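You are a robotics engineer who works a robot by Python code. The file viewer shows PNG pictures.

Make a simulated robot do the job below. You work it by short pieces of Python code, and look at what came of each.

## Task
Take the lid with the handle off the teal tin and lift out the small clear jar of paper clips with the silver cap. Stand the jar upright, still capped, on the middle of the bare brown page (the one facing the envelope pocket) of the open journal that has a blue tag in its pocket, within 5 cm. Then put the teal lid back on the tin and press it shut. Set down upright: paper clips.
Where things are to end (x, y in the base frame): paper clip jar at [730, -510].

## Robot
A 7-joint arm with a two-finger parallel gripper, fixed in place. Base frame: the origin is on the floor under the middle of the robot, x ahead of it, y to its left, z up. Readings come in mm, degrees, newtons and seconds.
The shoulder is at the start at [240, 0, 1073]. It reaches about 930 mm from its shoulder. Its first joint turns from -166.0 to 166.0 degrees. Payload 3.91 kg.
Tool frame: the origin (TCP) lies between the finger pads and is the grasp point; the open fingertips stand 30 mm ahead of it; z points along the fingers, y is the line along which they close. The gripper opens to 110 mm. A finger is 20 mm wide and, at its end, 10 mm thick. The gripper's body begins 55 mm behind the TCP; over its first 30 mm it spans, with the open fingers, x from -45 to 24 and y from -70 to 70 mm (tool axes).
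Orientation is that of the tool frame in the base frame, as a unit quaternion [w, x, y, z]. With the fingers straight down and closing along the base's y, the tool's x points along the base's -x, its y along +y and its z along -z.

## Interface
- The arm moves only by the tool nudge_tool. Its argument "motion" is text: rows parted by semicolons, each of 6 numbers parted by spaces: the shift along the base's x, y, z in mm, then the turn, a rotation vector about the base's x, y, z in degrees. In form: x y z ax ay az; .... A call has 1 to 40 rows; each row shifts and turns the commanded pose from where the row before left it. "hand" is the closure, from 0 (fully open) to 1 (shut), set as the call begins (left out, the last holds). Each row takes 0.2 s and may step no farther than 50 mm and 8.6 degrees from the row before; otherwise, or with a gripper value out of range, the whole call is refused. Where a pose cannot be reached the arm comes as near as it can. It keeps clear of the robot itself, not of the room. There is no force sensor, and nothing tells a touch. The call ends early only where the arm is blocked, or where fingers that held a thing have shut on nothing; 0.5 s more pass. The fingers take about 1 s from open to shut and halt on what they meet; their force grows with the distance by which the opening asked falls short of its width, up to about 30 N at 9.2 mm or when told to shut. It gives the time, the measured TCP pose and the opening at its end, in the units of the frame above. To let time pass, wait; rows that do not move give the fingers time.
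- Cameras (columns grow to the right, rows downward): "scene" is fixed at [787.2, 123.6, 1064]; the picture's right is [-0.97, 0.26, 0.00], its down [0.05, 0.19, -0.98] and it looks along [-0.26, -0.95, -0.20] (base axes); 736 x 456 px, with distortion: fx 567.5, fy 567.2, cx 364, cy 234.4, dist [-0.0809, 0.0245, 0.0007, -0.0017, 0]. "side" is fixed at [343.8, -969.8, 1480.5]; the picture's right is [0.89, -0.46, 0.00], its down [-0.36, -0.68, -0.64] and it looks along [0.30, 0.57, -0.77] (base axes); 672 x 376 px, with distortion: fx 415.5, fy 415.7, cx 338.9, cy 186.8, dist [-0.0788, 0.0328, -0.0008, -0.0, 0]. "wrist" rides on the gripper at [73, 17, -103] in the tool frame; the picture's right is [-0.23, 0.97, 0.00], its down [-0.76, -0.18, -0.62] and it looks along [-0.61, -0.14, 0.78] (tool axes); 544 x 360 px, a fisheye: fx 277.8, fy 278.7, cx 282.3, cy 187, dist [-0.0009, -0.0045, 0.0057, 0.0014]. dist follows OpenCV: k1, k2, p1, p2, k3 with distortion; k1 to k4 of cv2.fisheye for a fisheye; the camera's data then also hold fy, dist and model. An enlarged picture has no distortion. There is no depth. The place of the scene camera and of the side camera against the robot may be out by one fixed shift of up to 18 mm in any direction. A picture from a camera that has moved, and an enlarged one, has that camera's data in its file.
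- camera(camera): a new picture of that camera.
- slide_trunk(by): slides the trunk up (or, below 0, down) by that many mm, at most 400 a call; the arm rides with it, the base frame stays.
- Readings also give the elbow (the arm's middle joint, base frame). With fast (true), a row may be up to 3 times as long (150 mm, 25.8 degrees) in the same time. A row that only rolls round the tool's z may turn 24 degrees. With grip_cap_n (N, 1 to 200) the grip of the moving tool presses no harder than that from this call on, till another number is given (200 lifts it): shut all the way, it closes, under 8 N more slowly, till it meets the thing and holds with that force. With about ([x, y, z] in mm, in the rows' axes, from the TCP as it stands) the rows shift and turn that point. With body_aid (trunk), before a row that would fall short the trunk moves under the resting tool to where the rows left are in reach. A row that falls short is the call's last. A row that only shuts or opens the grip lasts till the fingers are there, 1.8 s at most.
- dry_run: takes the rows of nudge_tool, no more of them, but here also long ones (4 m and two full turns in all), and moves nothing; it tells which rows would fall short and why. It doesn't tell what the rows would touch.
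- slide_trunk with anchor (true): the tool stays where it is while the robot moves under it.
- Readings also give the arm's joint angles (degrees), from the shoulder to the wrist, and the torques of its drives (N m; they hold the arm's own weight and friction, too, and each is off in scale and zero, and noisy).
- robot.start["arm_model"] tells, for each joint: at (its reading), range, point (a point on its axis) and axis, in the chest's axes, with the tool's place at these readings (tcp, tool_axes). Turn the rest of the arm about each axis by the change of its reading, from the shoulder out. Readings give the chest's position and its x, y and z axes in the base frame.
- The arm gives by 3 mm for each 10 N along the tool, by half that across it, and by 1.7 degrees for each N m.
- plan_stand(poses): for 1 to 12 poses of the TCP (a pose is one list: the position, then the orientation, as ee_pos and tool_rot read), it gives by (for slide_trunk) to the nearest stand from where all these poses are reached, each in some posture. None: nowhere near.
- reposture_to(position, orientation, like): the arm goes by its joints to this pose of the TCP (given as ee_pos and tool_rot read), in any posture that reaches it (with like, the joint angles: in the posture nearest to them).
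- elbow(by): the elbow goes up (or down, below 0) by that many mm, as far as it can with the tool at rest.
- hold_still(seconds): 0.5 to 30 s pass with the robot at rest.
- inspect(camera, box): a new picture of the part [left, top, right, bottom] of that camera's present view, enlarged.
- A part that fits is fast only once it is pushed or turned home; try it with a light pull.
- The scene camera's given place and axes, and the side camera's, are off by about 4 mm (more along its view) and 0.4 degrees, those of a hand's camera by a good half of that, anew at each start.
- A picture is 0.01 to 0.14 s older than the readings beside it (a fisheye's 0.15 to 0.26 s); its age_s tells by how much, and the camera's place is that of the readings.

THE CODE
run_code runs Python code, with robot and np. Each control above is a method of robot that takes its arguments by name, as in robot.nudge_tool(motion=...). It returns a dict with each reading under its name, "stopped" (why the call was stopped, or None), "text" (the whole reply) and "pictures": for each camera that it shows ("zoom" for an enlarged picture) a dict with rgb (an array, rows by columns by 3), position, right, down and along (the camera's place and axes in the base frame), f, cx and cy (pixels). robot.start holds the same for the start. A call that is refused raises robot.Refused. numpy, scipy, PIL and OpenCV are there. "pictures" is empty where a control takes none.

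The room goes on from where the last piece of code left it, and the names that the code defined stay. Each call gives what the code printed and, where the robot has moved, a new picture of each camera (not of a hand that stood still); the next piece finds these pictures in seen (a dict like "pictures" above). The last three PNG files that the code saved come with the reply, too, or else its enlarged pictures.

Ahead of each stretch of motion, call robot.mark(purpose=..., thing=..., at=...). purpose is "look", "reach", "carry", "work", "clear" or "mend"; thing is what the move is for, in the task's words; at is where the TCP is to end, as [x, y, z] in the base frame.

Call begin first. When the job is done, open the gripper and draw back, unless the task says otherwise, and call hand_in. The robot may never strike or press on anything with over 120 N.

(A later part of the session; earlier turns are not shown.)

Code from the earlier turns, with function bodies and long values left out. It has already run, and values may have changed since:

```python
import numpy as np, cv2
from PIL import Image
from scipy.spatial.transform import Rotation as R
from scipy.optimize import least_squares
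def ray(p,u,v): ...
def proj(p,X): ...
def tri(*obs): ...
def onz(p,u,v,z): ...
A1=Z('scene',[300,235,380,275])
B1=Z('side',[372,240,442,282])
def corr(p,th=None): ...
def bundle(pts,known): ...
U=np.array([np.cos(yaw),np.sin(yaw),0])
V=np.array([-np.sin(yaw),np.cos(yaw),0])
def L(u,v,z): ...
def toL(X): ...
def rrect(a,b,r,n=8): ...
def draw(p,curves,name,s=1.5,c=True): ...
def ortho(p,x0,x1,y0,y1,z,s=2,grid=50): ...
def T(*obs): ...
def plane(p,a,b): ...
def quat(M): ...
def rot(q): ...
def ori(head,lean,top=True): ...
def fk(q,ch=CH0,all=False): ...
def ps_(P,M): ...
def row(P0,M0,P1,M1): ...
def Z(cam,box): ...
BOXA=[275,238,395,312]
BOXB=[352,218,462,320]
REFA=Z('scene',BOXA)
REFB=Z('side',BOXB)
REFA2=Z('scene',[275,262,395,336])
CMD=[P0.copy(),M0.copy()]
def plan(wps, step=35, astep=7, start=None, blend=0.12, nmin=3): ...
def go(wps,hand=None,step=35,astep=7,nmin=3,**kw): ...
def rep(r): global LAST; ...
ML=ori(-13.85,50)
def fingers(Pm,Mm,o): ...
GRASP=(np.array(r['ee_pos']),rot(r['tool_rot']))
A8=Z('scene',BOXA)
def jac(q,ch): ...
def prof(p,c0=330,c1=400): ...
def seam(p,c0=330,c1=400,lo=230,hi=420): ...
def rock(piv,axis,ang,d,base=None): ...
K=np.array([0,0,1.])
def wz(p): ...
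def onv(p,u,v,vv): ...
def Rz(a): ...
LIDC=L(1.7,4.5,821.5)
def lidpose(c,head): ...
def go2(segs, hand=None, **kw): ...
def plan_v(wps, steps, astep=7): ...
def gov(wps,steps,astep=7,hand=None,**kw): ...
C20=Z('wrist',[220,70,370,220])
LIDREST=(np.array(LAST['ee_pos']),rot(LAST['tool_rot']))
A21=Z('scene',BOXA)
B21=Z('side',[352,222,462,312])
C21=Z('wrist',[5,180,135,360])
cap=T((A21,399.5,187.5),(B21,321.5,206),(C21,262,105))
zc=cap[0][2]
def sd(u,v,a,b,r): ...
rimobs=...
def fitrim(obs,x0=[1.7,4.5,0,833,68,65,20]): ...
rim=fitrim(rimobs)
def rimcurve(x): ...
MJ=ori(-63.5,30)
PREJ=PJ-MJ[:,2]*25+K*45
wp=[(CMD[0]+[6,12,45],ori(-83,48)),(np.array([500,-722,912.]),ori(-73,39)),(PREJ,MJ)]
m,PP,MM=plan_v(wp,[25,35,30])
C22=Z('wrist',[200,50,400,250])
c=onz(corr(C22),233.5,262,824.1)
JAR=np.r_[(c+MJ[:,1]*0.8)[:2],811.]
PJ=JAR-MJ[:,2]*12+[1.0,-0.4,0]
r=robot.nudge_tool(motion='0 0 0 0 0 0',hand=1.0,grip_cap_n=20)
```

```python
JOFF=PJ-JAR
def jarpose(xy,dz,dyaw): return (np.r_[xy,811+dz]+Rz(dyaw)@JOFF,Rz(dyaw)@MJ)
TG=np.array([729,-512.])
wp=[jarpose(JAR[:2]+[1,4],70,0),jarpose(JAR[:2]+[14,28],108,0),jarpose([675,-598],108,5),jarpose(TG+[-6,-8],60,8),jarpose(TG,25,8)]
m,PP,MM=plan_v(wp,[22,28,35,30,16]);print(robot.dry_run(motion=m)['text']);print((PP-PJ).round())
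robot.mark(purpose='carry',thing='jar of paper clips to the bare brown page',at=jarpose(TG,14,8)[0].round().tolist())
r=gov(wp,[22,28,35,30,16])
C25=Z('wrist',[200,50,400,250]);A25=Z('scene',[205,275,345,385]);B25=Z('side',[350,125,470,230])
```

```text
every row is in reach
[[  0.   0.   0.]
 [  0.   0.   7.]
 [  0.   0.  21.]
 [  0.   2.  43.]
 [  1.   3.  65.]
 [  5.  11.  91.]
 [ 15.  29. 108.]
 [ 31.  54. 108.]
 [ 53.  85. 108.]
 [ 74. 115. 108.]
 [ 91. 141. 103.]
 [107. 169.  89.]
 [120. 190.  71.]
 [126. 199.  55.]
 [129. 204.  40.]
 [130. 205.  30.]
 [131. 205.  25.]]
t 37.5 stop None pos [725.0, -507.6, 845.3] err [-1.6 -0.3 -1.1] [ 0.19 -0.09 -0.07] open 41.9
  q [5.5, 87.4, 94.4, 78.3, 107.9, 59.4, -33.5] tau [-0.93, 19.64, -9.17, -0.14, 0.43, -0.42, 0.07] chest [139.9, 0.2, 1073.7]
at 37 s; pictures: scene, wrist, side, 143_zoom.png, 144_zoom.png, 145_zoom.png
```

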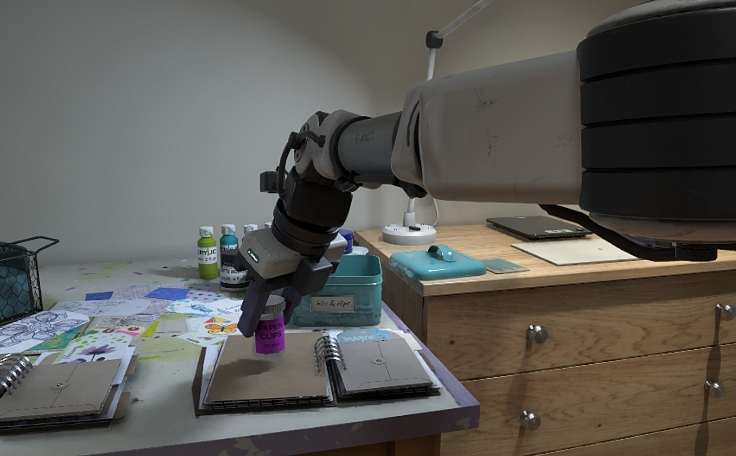

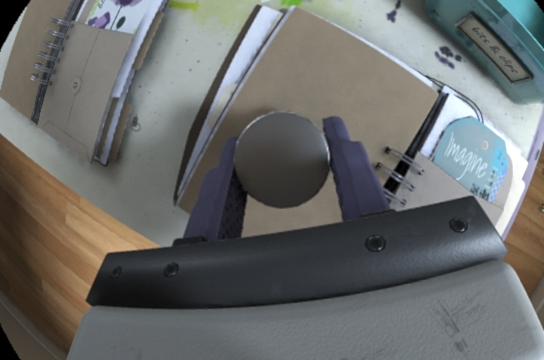

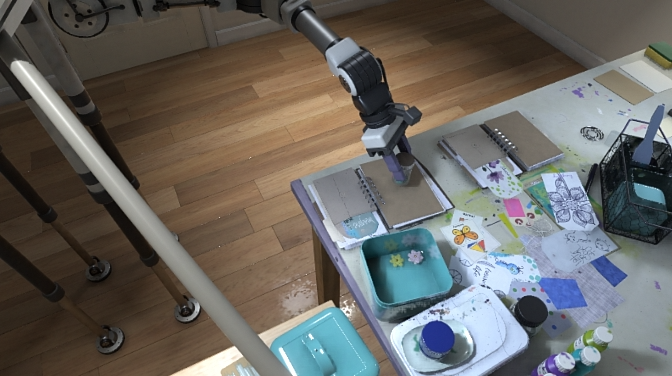

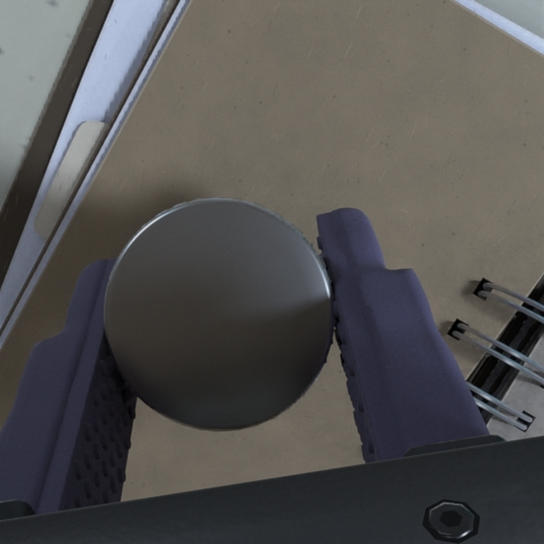

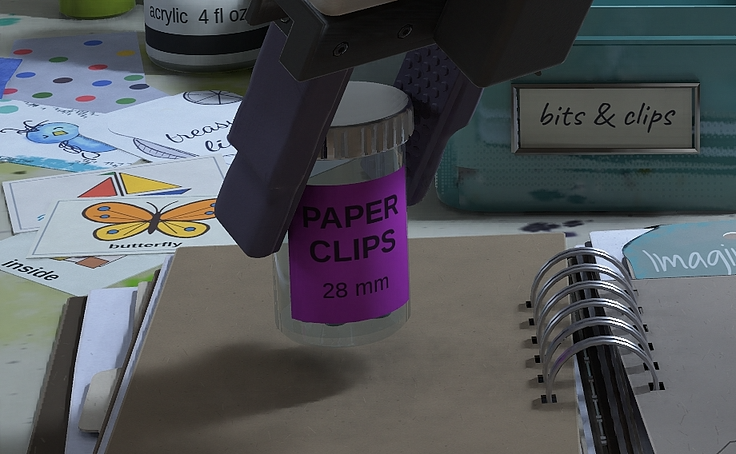

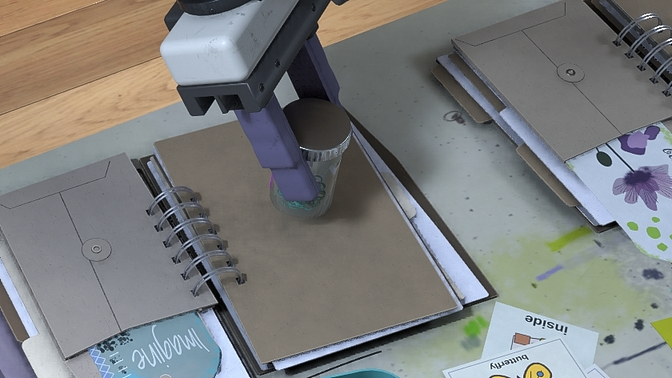

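```python
ct=T((A25,343,103),(B25,315.5,123.5),(C25,218,313));print(ct)
cx=ct[0]
def circ(c,r,z): return [[c[0]+r*np.cos(t),c[1]+r*np.sin(t),z] for t in np.linspace(0,2*np.pi,48)]
for z in (776,778,780,782,784): print(z,proj(corr(A25),circ(cx,19,z))[:,1].max())
draw(A25,[circ(cx,21.5,cx[2]),circ(cx,19,780),circ(cx,19,770)],'a.png')
```

```text
(array([ 730.2, -511.5,  848.8]), [1.3, 1.3, 0.7])
776 372.62493261710813
778 365.9558100273309
780 359.27845219886876
782 352.59284386860725
784 345.8989697356905
at 37 s; pictures: a.png
```

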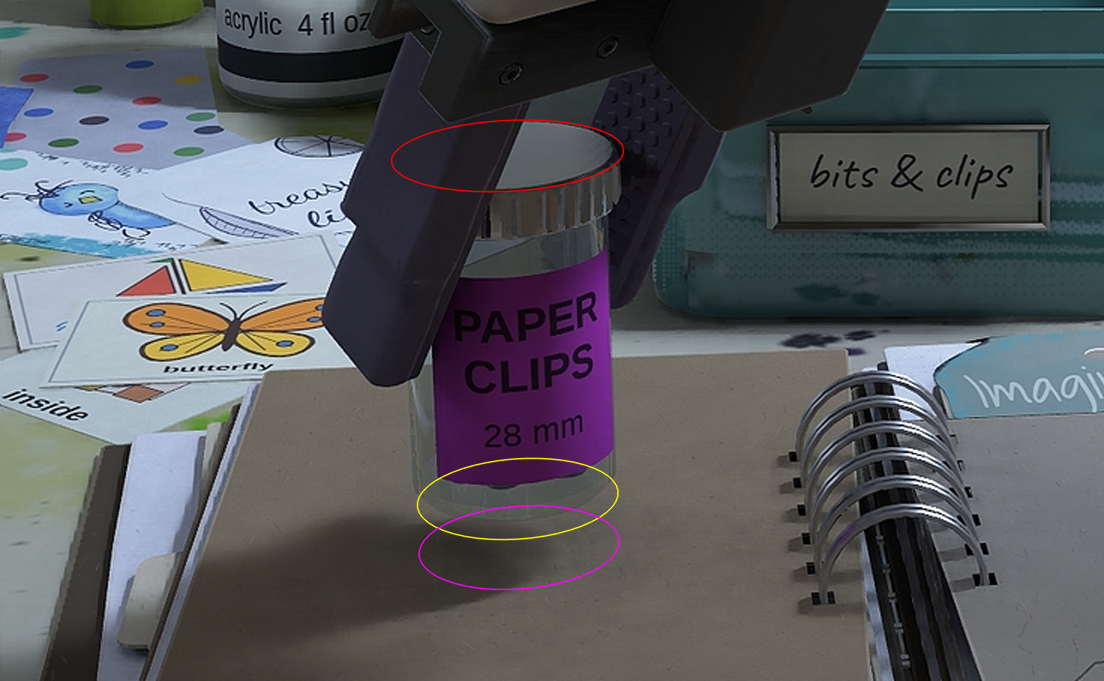

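```python
robot.mark(purpose='carry',thing='jar of paper clips to the bare brown page',at=(CMD[0]-14*K).round().tolist())
r=go([(CMD[0]-14*K,CMD[1])],step=6)
C26=Z('wrist',[200,50,400,250]);A26=Z('scene',[205,275,345,385])
```

```text
t 38.9 stop None pos [725.7, -507.3, 830.2] err [-0.9  0.  -2.2] [ 0.19 -0.09 -0.07] open 41.9
  q [5.7, 86.3, 95.2, 77.8, 108.8, 58.4, -33.5] tau [-0.77, 18.9, -8.16, -0.2, 0.42, -0.5, 0.13] chest [139.9, 0.2, 1073.7]
at 39 s; pictures: scene, wrist, side, 148_zoom.png, 149_zoom.png
```

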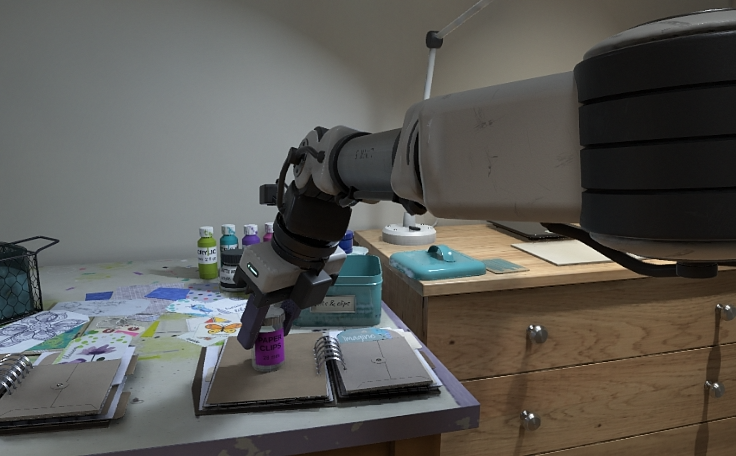

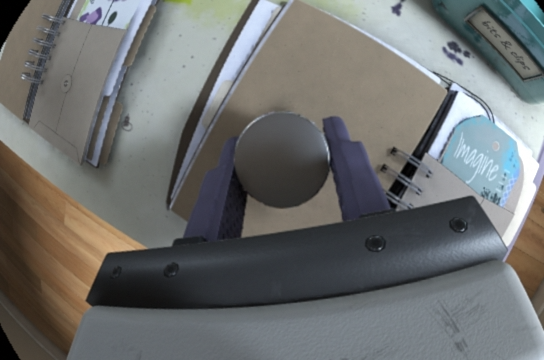

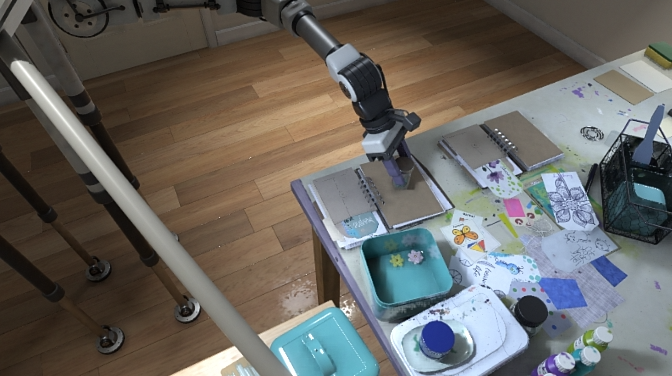

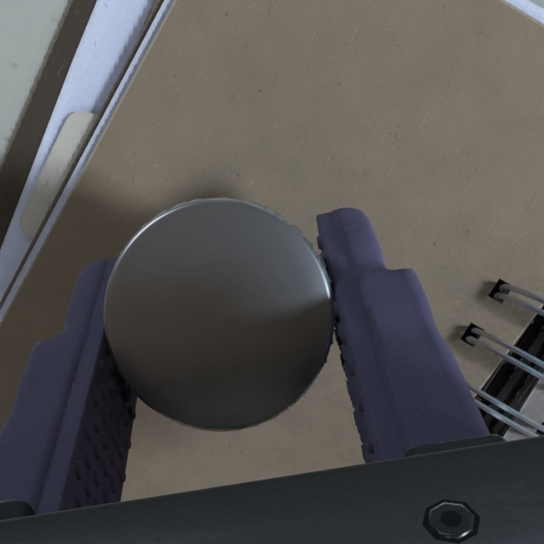

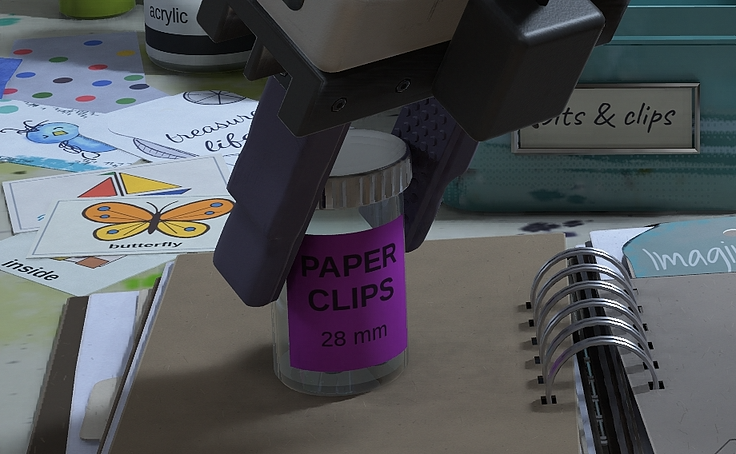

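```python
robot.mark(purpose='clear',thing='jar of paper clips',at=(CMD[0]+[-8,10,65]).round().tolist())
r=robot.nudge_tool(motion='0 0 0 0 0 0',hand=0.43,grip_cap_n=200);rep(r)
assert r['opening']>58
A27=Z('scene',[205,275,345,385])
MR=ori(-85,50);PR=LIDREST[0]+[0,0,0.3]
PRER=PR-MR[:,2]*15+K*30
wp=[(CMD[0]+[-8,10,65],CMD[1]),(np.array([680,-525,922.]),ori(-59,32)),(np.array([470,-705,922.]),ori(-80,47)),(PRER,MR)]
robot.mark(purpose='reach',thing='handle of the teal lid',at=PR.round().tolist())
r=gov(wp,[22,32,42,28])
A28=Z('scene',[205,275,345,385]);C28=Z('wrist',[220,70,370,220])
```

```text
t 39.7 stop None pos [725.7, -507.3, 830.0] err [-0.9  0.  -2.4] [ 0.19 -0.09 -0.07] open 62.8
  q [5.7, 86.3, 95.2, 77.7, 108.8, 58.4, -33.5] tau [-1.56, 20.29, -8.26, 0.06, 0.45, -0.43, 0.08] chest [139.9, 0.2, 1073.6]
t 43.6 stop None pos [401.9, -756.7, 890.4] err [-1.9  0.5 -0. ] [-0.08 -0.06 -0.14] open 62.8
  q [39.4, 85.7, 92.6, 73.2, 124.1, 43.9, -41.6] tau [-1.56, 21.1, -8.89, 0.56, 0.59, -0.72, 0.03] chest [139.4, 0.4, 1076.2]
at 44 s; pictures: scene, wrist, side, 152_zoom.png, 154_zoom.png, 155_zoom.png
```

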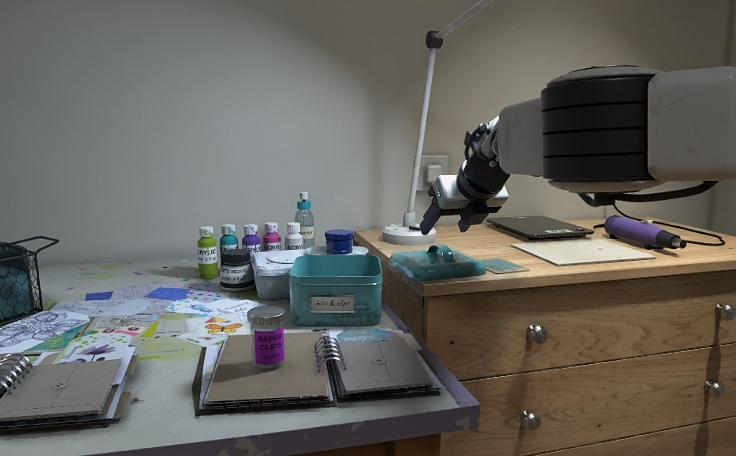

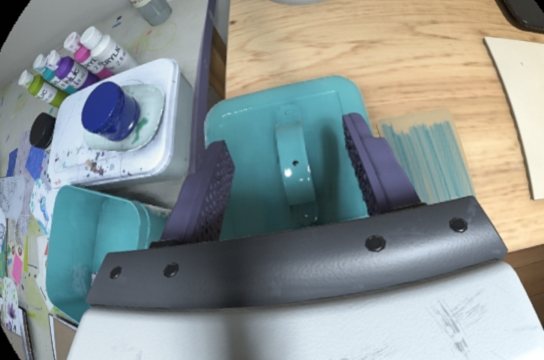

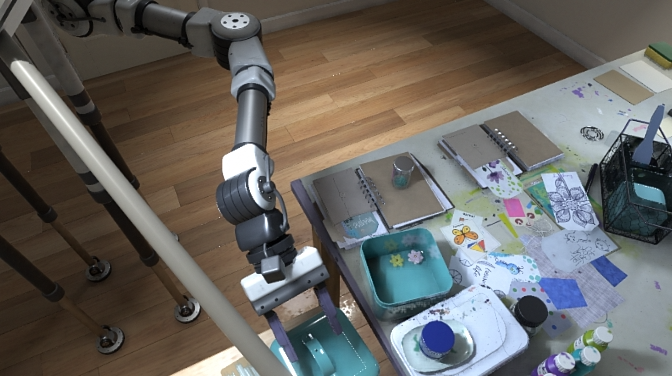

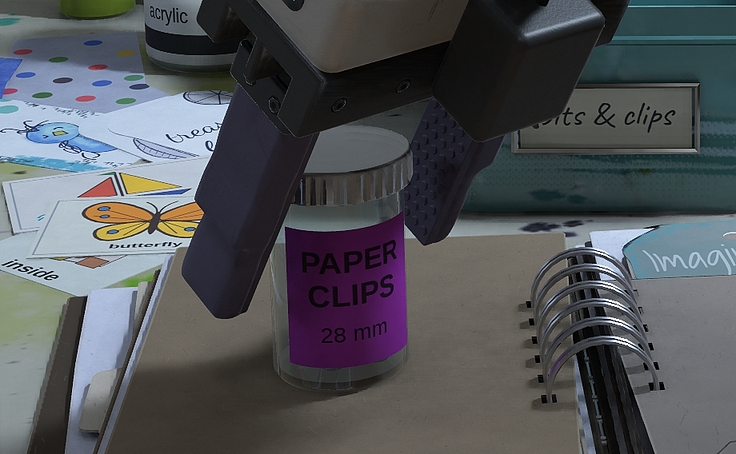

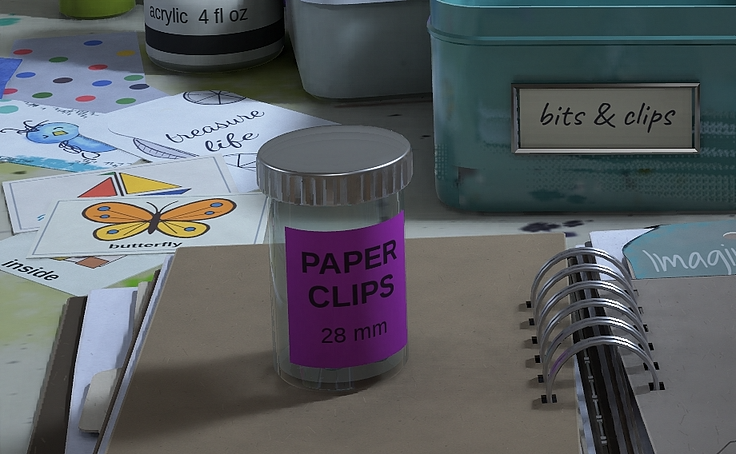

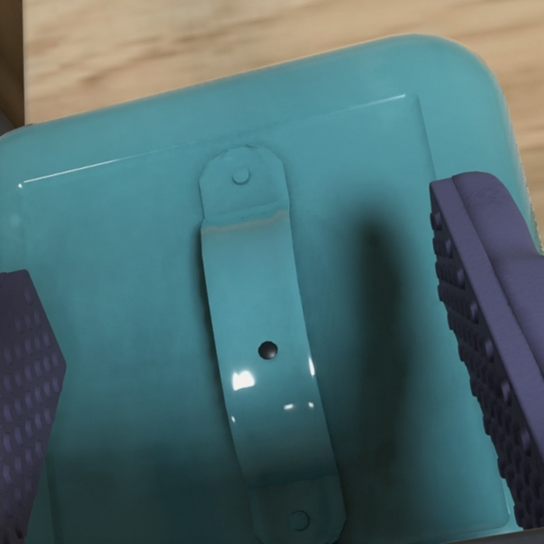

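```python
zl=798-821.7
d1=onz(corr(C28),240.5,176,845+zl)-onz(corr(C20),215.5,131,845+zl);d2=onz(corr(C28),268,350,862.5+zl)-onz(corr(C20),244,352,862.5+zl);print(d1,d2)
dd=(d1+d2)/2;assert np.linalg.norm(dd)<4
PR=LIDREST[0]+dd*0.5+[1.3,-0.5,0.2]
robot.mark(purpose='reach',thing='handle of the teal lid',at=PR.round().tolist())
r=go([(PR,MR)],step=16,hand=0.62)
C29=Z('wrist',[220,70,370,220])
assert r['stopped'] is None
r=robot.nudge_tool(motion='0 0 0 0 0 0',hand=1.0);rep(r)
G2=(np.array(r['ee_pos']),rot(r['tool_rot']))
C30=Z('wrist',[220,70,370,220]);A30=Z('scene',[380,215,510,300])
```

```text
[-1.3 -0.3  0. ] [-1.7 -0.3  0. ]
t 44.9 stop None pos [402.9, -768.1, 850.4] err [-2.5  1.1 -0.3] [-0.08 -0.06 -0.14] open 41.9
  q [41.9, 82.3, 93.8, 67.8, 125.8, 40.4, -40.5] tau [-1.07, 21.14, -7.79, 0.5, 0.61, -0.43, 0.0] chest [139.4, 0.4, 1076.2]
t 46.1 stop None pos [403.2, -768.2, 850.6] err [-2.2  1.  -0.1] [-0.07 -0.21 -0.07] open 17.7
  q [41.9, 82.3, 93.8, 67.8, 125.9, 40.4, -40.5] tau [-1.31, 20.57, -8.1, 0.21, 0.58, -0.6, 0.02] chest [139.4, 0.4, 1076.2]
at 46 s; pictures: scene, wrist, side, 158_zoom.png, 160_zoom.png, 161_zoom.png
```

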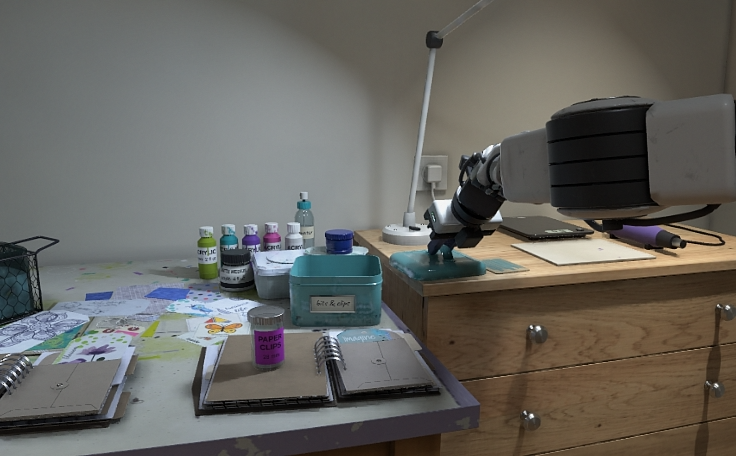

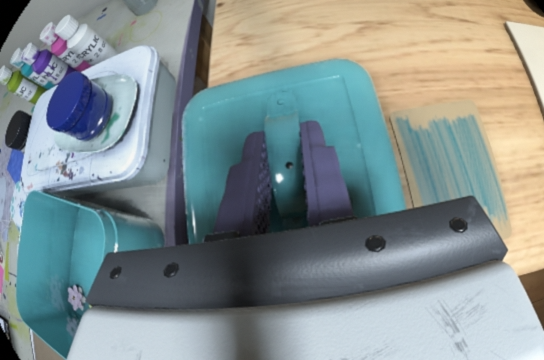

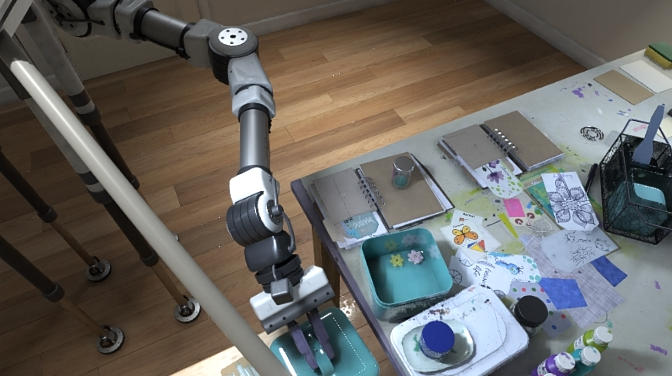

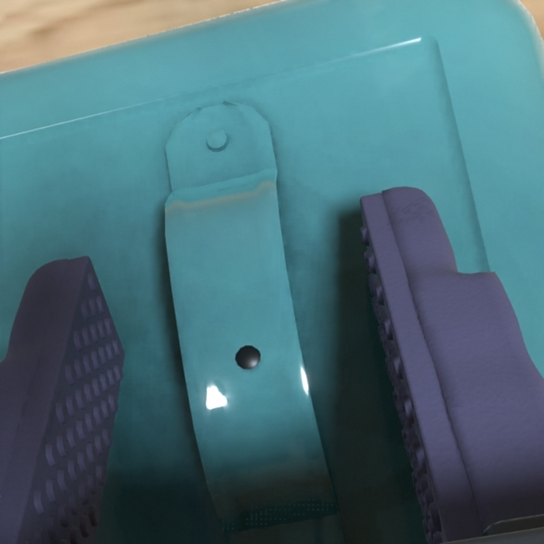

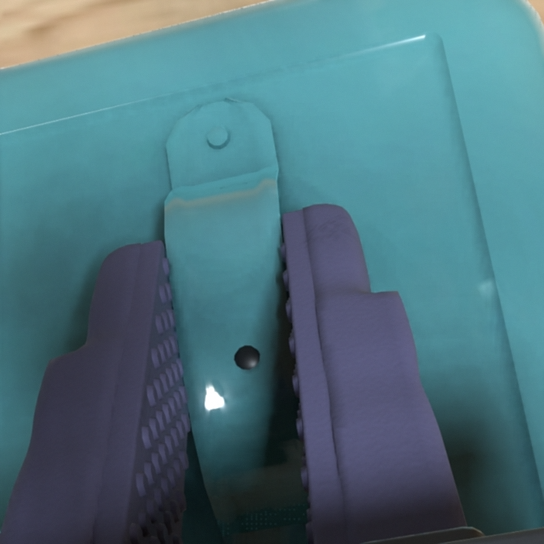

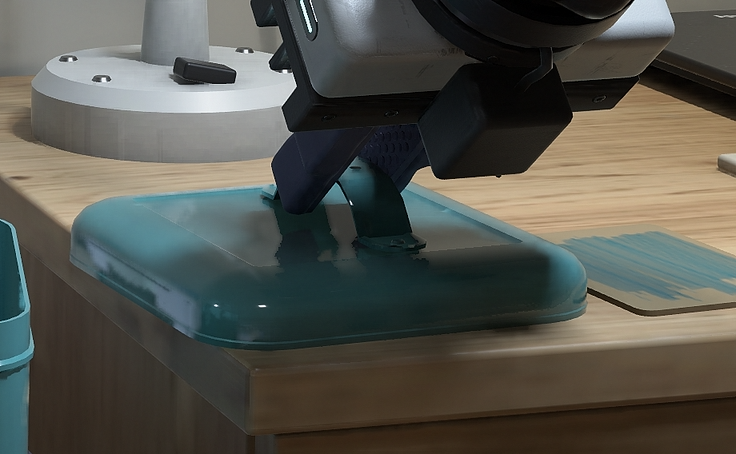

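```python
NA2=Z('scene',[275,262,395,336]);NB=Z('side',BOXB)
def edge(im):
    g=cv2.GaussianBlur(np.log(cv2.cvtColor(np.ascontiguousarray(im),cv2.COLOR_RGB2GRAY).astype(np.float32)+10),(0,0),1.0)
    return np.hypot(cv2.Sobel(g,cv2.CV_32F,1,0),cv2.Sobel(g,cv2.CV_32F,0,1))
def match(p,q,u,v,w=14,h=14,s=20,guess=(0,0)):
    e1,e2=edge(p['rgb']),edge(q['rgb']);u,v=int(u),int(v);u2,v2=u+int(guess[0]),v+int(guess[1])
    m=cv2.matchTemplate(e2[v2-h-s:v2+h+s+1,u2-w-s:u2+w+s+1],e1[v-h:v+h+1,u-w:u+w+1],cv2.TM_CCOEFF_NORMED)
    j,i=np.unravel_index(m.argmax(),m.shape);sp=lambda a,b,c:.5*(a-c)/(a-2*b+c)
    return np.array([i-s+sp(*m[j,i-1:i+2])+u2-u,j-s+sp(*m[j-1:j+2,i])+v2-v]),m.max()
for uv in [(207,212),(483,212),(207,312),(483,312),(270,262),(345,262),(420,262)]:
    d,sc=match(REFA2,NA2,*uv);X0=onv(REFA2,*uv,71);X1=toL(onz(corr(NA2),*(np.array(uv)+d),X0[2]));print(uv,d.round(2),round(float(sc),2),X0,(X1-X0).round(1))
Image.fromarray(np.vstack([REFA2['rgb'],NA2['rgb']])).save('a.png')
e=np.stack([edge(REFB['rgb']),edge(NB['rgb']),edge(NB['rgb'])],-1);Image.fromarray(np.clip(e*220,0,255).astype(np.uint8)).resize((1344,756),Image.BICUBIC).save('b.png')
# the rim in the wrist view taken over the tin
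r0=np.array(rim);draw(C22,[rimcurve(r0)],'c.png')
```

```text
(207, 212) [ 8.01 -4.78] 0.96 [ 38.4  71.  804. ] [-1.6 -3.6  0. ]
(483, 212) [ 6.61 -5.3 ] 0.93 [-26.2  71.  804. ] [-1.6 -4.1  0. ]
(207, 312) [ 7.87 -5.27] 0.97 [ 38.7  71.  779.4] [-1.5 -3.6  0. ]
(483, 312) [ 6.65 -5.87] 0.91 [-26.3  71.  779.4] [-1.5 -4.1  0. ]
(270, 262) [ 7.6  -5.31] 0.94 [ 23.8  71.  791.7] [-1.6 -3.9  0. ]
(345, 262) [ 7.22 -5.25] 0.93 [  6.2  71.  791.7] [-1.6 -4.   0. ]
(420, 262) [ 6.83 -5.49] 0.95 [-11.4  71.  791.7] [-1.6 -4.2  0. ]
at 46 s; pictures: a.png, b.png, c.png
```

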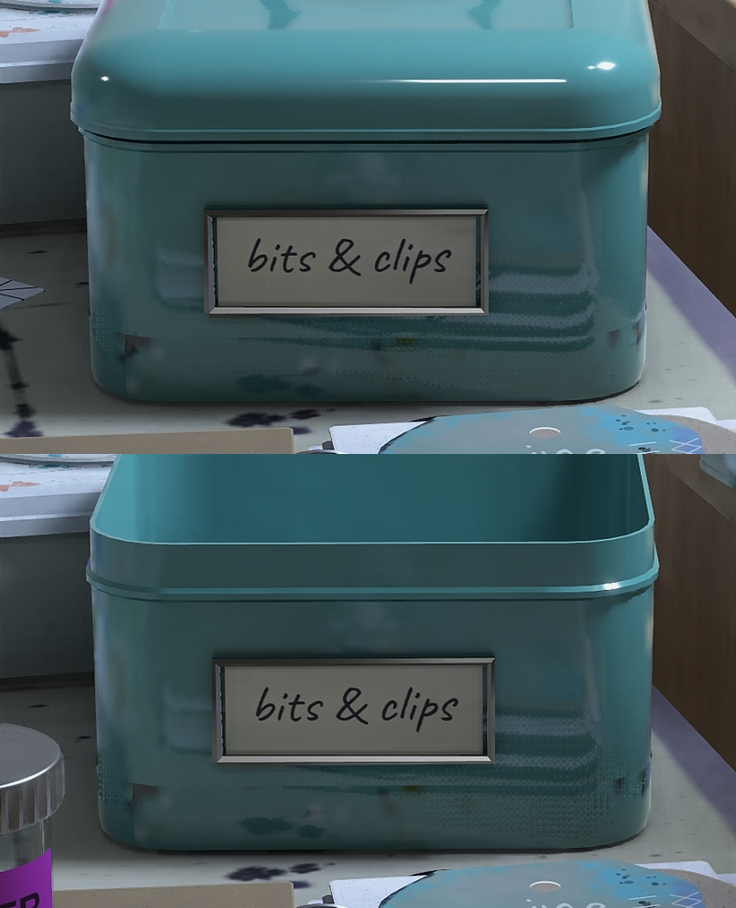

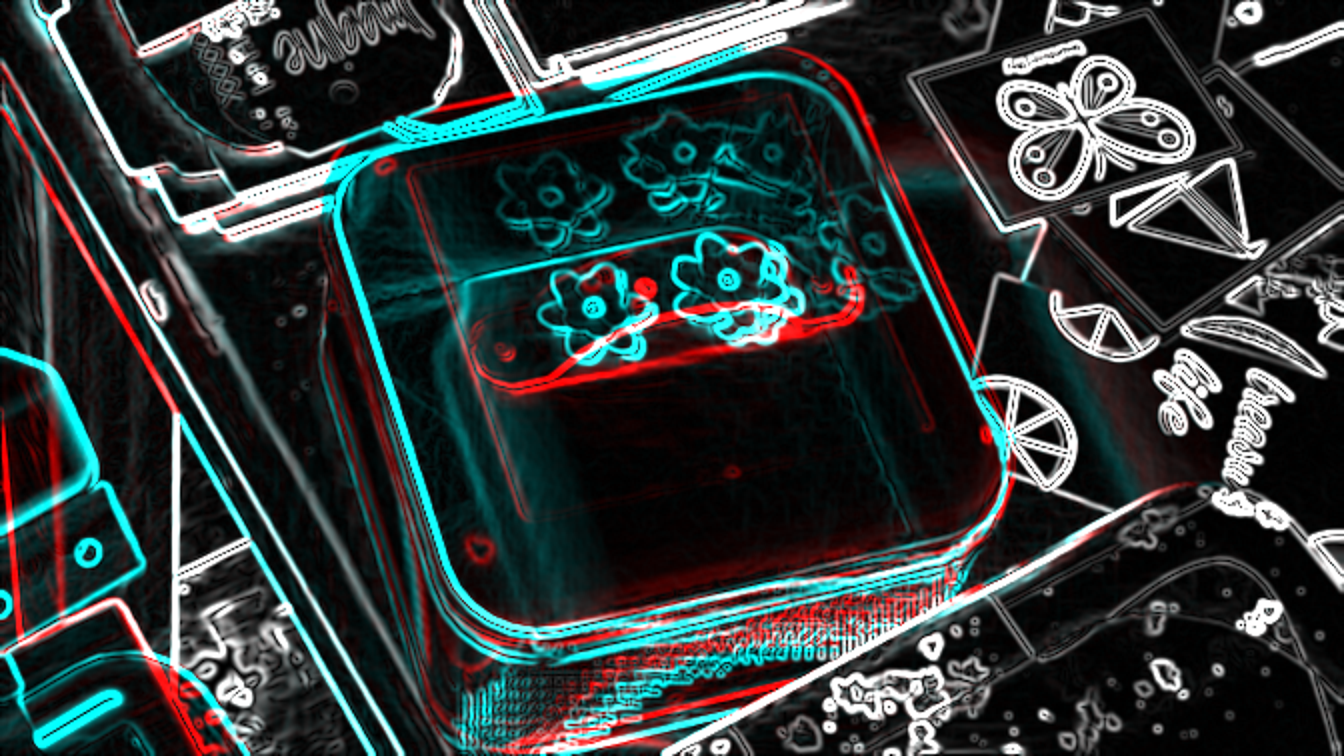

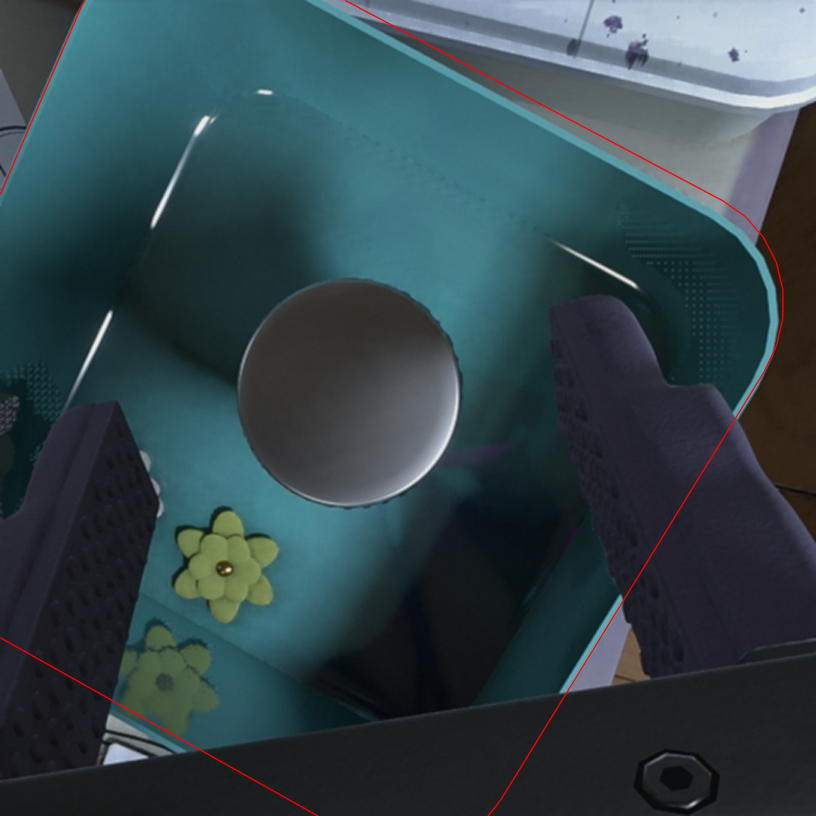

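```python
DT=-1.04*U-3.93*V;DY=0.44
def moved(X): return LIDC+DT+Rz(DY)@(np.array(X)-LIDC)
SEAT=moved(GRASP[0])+0.8*U+[1.8,-0.5,0.5];MS=Rz(DY)@ML
wp=[(CMD[0]+[4,4,42],CMD[1]),lidpose([500,-735,868],-50),(SEAT+[-8,0,42],Rz(-2)@MS),(SEAT+20*K,MS)]
m,PP,MM=plan_v(wp,[18,30,30,12]);print(robot.dry_run(motion=m+'; 0 0 -32 0 0 0')['text']);print((PP-[0,0,52.7]).round())
robot.mark(purpose='carry',thing='teal lid back onto the tin',at=SEAT.round().tolist())
r=gov(wp,[18,30,30,12])
A31=Z('scene',[275,226,395,300]);B31=Z('side',BOXB);C31=Z('wrist',[220,70,370,220])
```

```text
every row is in reach
[[ 405. -769.  798.]
 [ 405. -769.  805.]
 [ 406. -768.  818.]
 [ 408. -766.  835.]
 [ 412. -763.  844.]
 [ 422. -756.  852.]
 [ 436. -747.  859.]
 [ 454. -737.  864.]
 [ 472. -729.  867.]
 [ 490. -724.  868.]
 [ 510. -721.  868.]
 [ 533. -718.  867.]
 [ 555. -715.  867.]
 [ 573. -713.  865.]
 [ 583. -713.  864.]
 [ 588. -713.  856.]
 [ 591. -713.  847.]
 [ 591. -713.  842.]]
t 49.9 stop None pos [589.9, -713.1, 893.0] err [-0.9 -0.4 -1.7] [-0.06 -0.44 -0.16] open 17.7
  q [55.1, 87.9, 94.3, 37.4, 138.1, 78.7, -86.1] tau [-1.37, 24.38, -4.3, -0.4, 1.12, 0.03, 0.08] chest [140.5, -0.7, 1065.3]
at 50 s; pictures: scene, wrist, side, 167_zoom.png, 168_zoom.png, 169_zoom.png
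```

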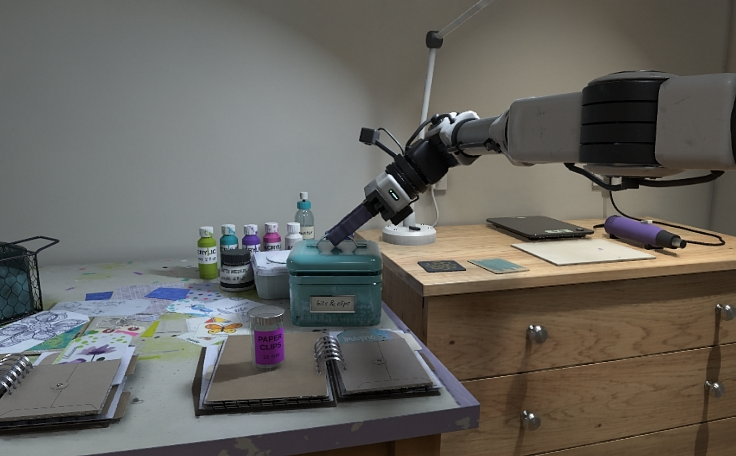

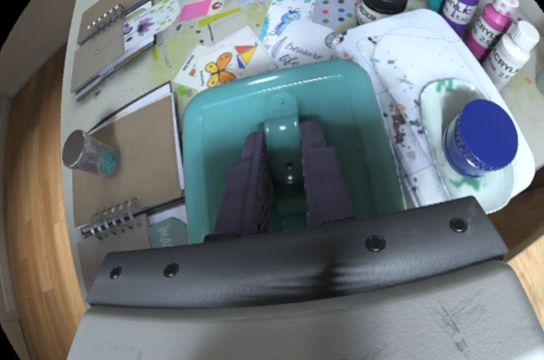

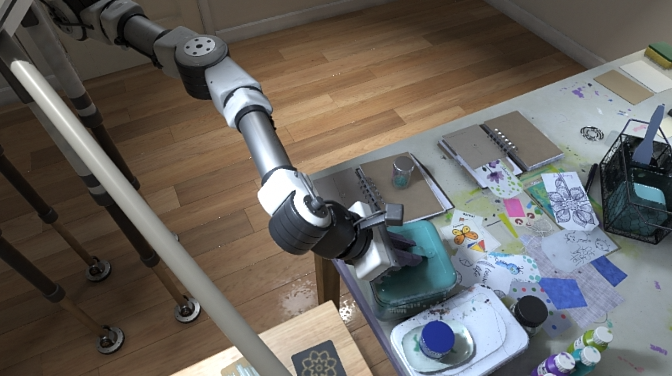

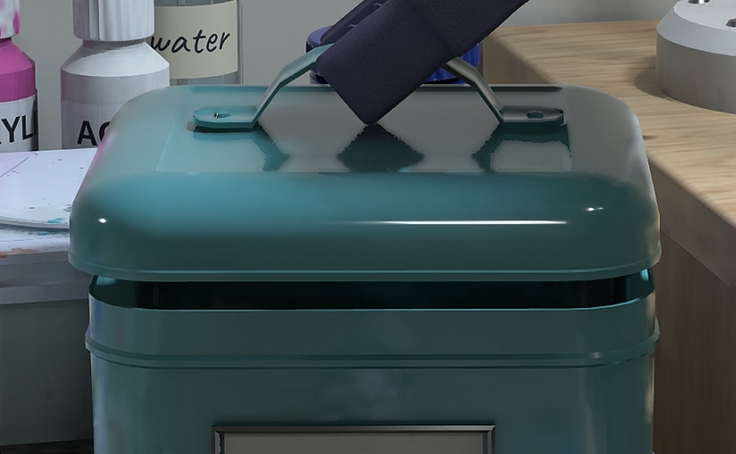

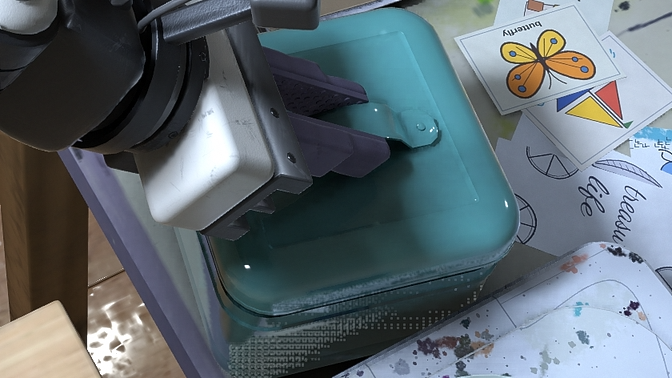

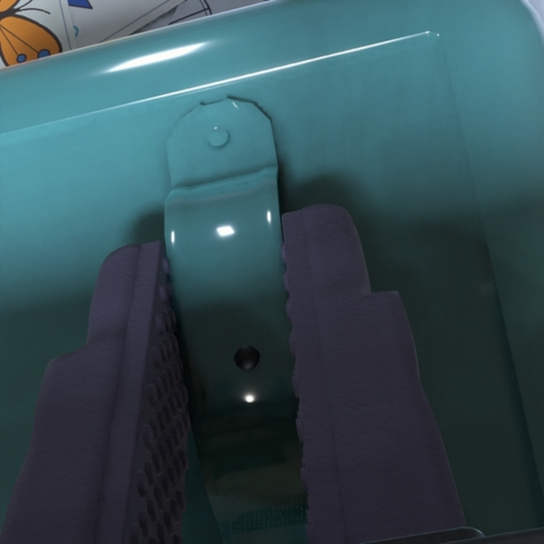

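```python
# warp the reference pictures of the shut lid to where the lid ought to be now, and compare edges
def lidT(x):  # x: du,dv,dz, rot about U,V,K from the aligned seat
    Rr=R.from_rotvec(np.radians(U*x[3]+V*x[4]+K*x[5])).as_matrix()
    return lambda X: LIDC+DT+U*x[0]+V*x[1]+K*x[2]+Rr@Rz(DY)@(np.array(X)-LIDC)
feats=[]
for uv in [(222,116),(535,115),(262,122),(500,120)]: feats.append((A8,A31,uv,L(*onv(A8,*uv,0 if uv[1]<118 else 8))))
for uv in [(74,268),(657,262)]: feats.append((A8,A31,uv,L(*onv(A8,*uv,52))))
for uv in [(160,175),(572,175)]: feats.append((A8,A31,uv,L(*onv(A8,*uv,52))))
f0=lidT([0,0,18.3,0,0,0])
for p,q,uv,X in feats:
    g=proj(corr(q),f0(X))[0]-uv;d,sc=match(p,q,*uv,w=12,h=10,s=12,guess=g);print(uv,(d-g).round(1),round(float(sc),2))
B32=Z('side',[385,225,465,300])
def warp(p,q,f,z):
    h,w=q['rgb'].shape[:2];src=[L(u,v,z) for u in(-60,60) for v in(-60,60)]
    H=cv2.getPerspectiveTransform(proj(corr(p),src).astype(np.float32),proj(corr(q),[f(X) for X in src]).astype(np.float32))
    return cv2.warpPerspective(np.ascontiguousarray(p['rgb']),H,(w,h),flags=cv2.INTER_CUBIC)
def cmp(w_,q,name,g=350):
    e=np.stack([edge(w_),edge(q['rgb']),edge(q['rgb'])],-1);h,w=e.shape[:2];Image.fromarray(np.clip(e*g,0,255).astype(np.uint8)).resize((2*w,2*h),Image.BICUBIC).save(name)
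cmp(warp(REFB,B31,f0,838),B31,'a.png')
Image.fromarray(np.clip(B32['rgb']*1.6,0,255).astype(np.uint8)).resize((1344,756),Image.BICUBIC).save('b.png')
print(proj(corr(B32),f0(T((B1,521,148),(A1,105,243))[0]))*2+.5)
```

```text
(222, 116) [-6.5 -0.5] 0.88
(535, 115) [-6.5  0.6] 0.87
(262, 122) [-7.5  1.1] 0.85
(500, 120) [-6.6  0.5] 0.94
(74, 268) [-7.1 -1.3] 0.77
(657, 262) [-7.4  0.4] 0.59
(160, 175) [-6.5 -0.2] 0.93
(572, 175) [-6.3  1.2] 0.92
[[719.09804978 278.66740464]]
at 50 s; pictures: a.png, b.png
```

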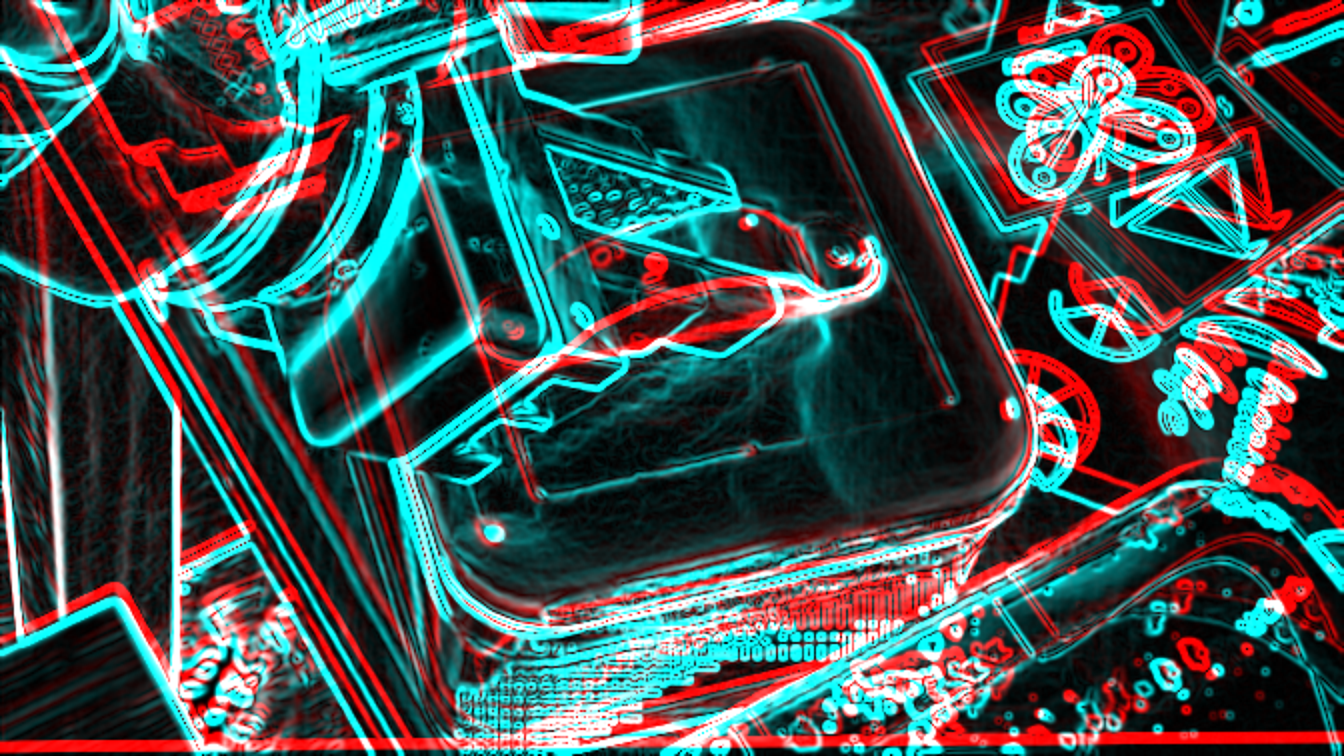

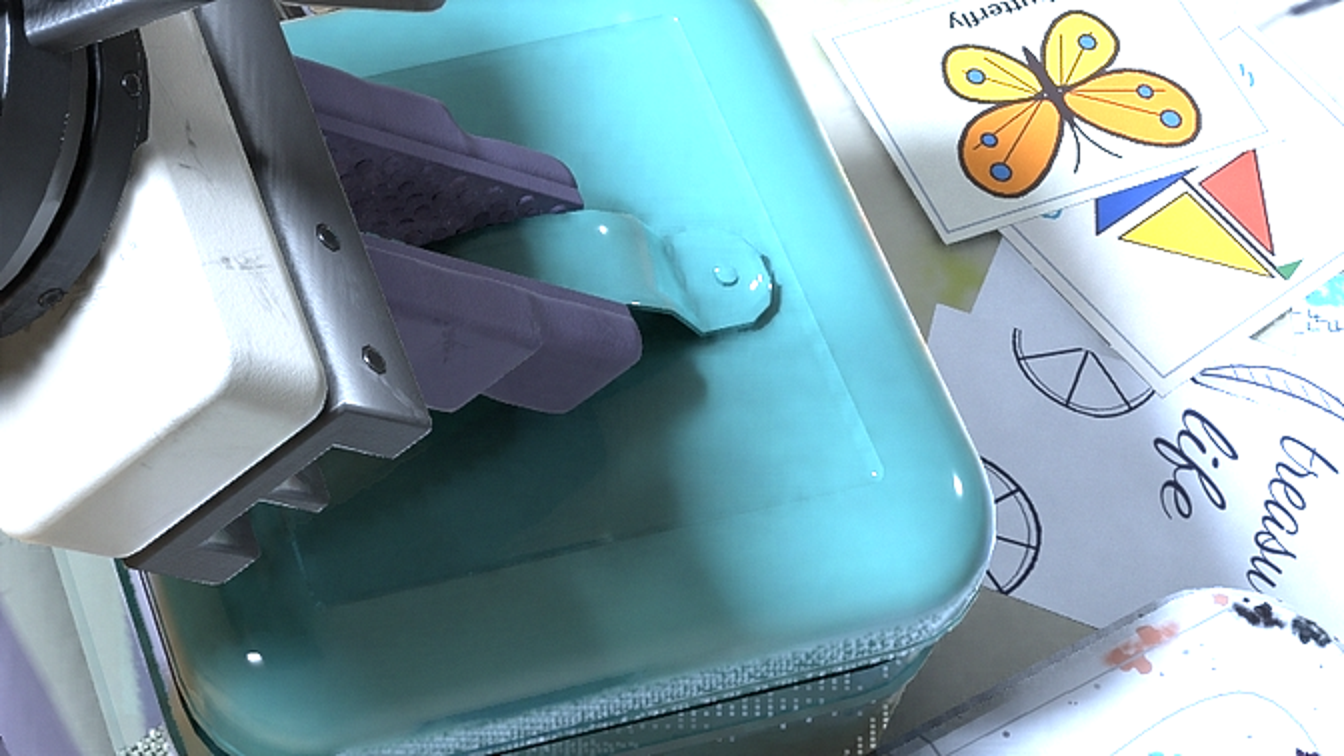

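```python
Pc,Mc=rock(LIDC+DT+18.3*K,V,0.2,-1.5*U-0.2*V,base=tuple(CMD))
wp=[(Pc-3*K,Mc),(Pc-19*K,Mc)]
robot.mark(purpose='work',thing='teal lid: seat it on the tin',at=wp[-1][0].round().tolist())
r=gov(wp,[2.5,3.5])
A33=Z('scene',BOXA);B33=Z('side',[365,275,460,325]);C33=Z('wrist',[220,70,370,220])
for p in (REFA,A8,A33):print(seam(p))
```

```text
t 51.9 stop None pos [588.2, -712.0, 876.8] err [-1.3  0.6  1.1] [-0.12 -0.22 -0.3 ] open 17.7
  q [55.3, 86.6, 94.8, 37.1, 138.5, 77.8, -87.0] tau [-1.39, 20.65, -3.58, -0.81, 0.46, 0.37, -0.01] chest [140.4, -0.5, 1065.4]
[(275.9, 25), (278.2, -22), (287.0, -28), (290.2, 28), (296.8, -14), (299.4, 14), (351.2, -8), (356.5, 19), (361.3, -11), (363.8, 19), (366.9, 11), (386.1, -5), (398.9, -5), (414.9, -5), (418.0, 10)]
[(276.8, 14), (279.0, -17), (287.8, -21), (291.0, 27), (297.6, -14), (300.0, 21), (351.8, -7), (355.1, -5), (357.2, 22), (362.0, -14), (364.3, 15), (367.0, 10), (387.0, -5), (415.8, -4), (418.8, 8)]
[(267.9, 29), (270.2, -26), (279.4, -17), (285.6, 19), (292.0, -17), (294.5, 15), (345.9, -6), (349.0, -5), (351.3, 18), (356.0, -13), (359.0, 16), (381.0, -5), (412.9, 8)]
at 52 s; pictures: scene, wrist, side, 173_zoom.png, 174_zoom.png, 175_zoom.png
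```

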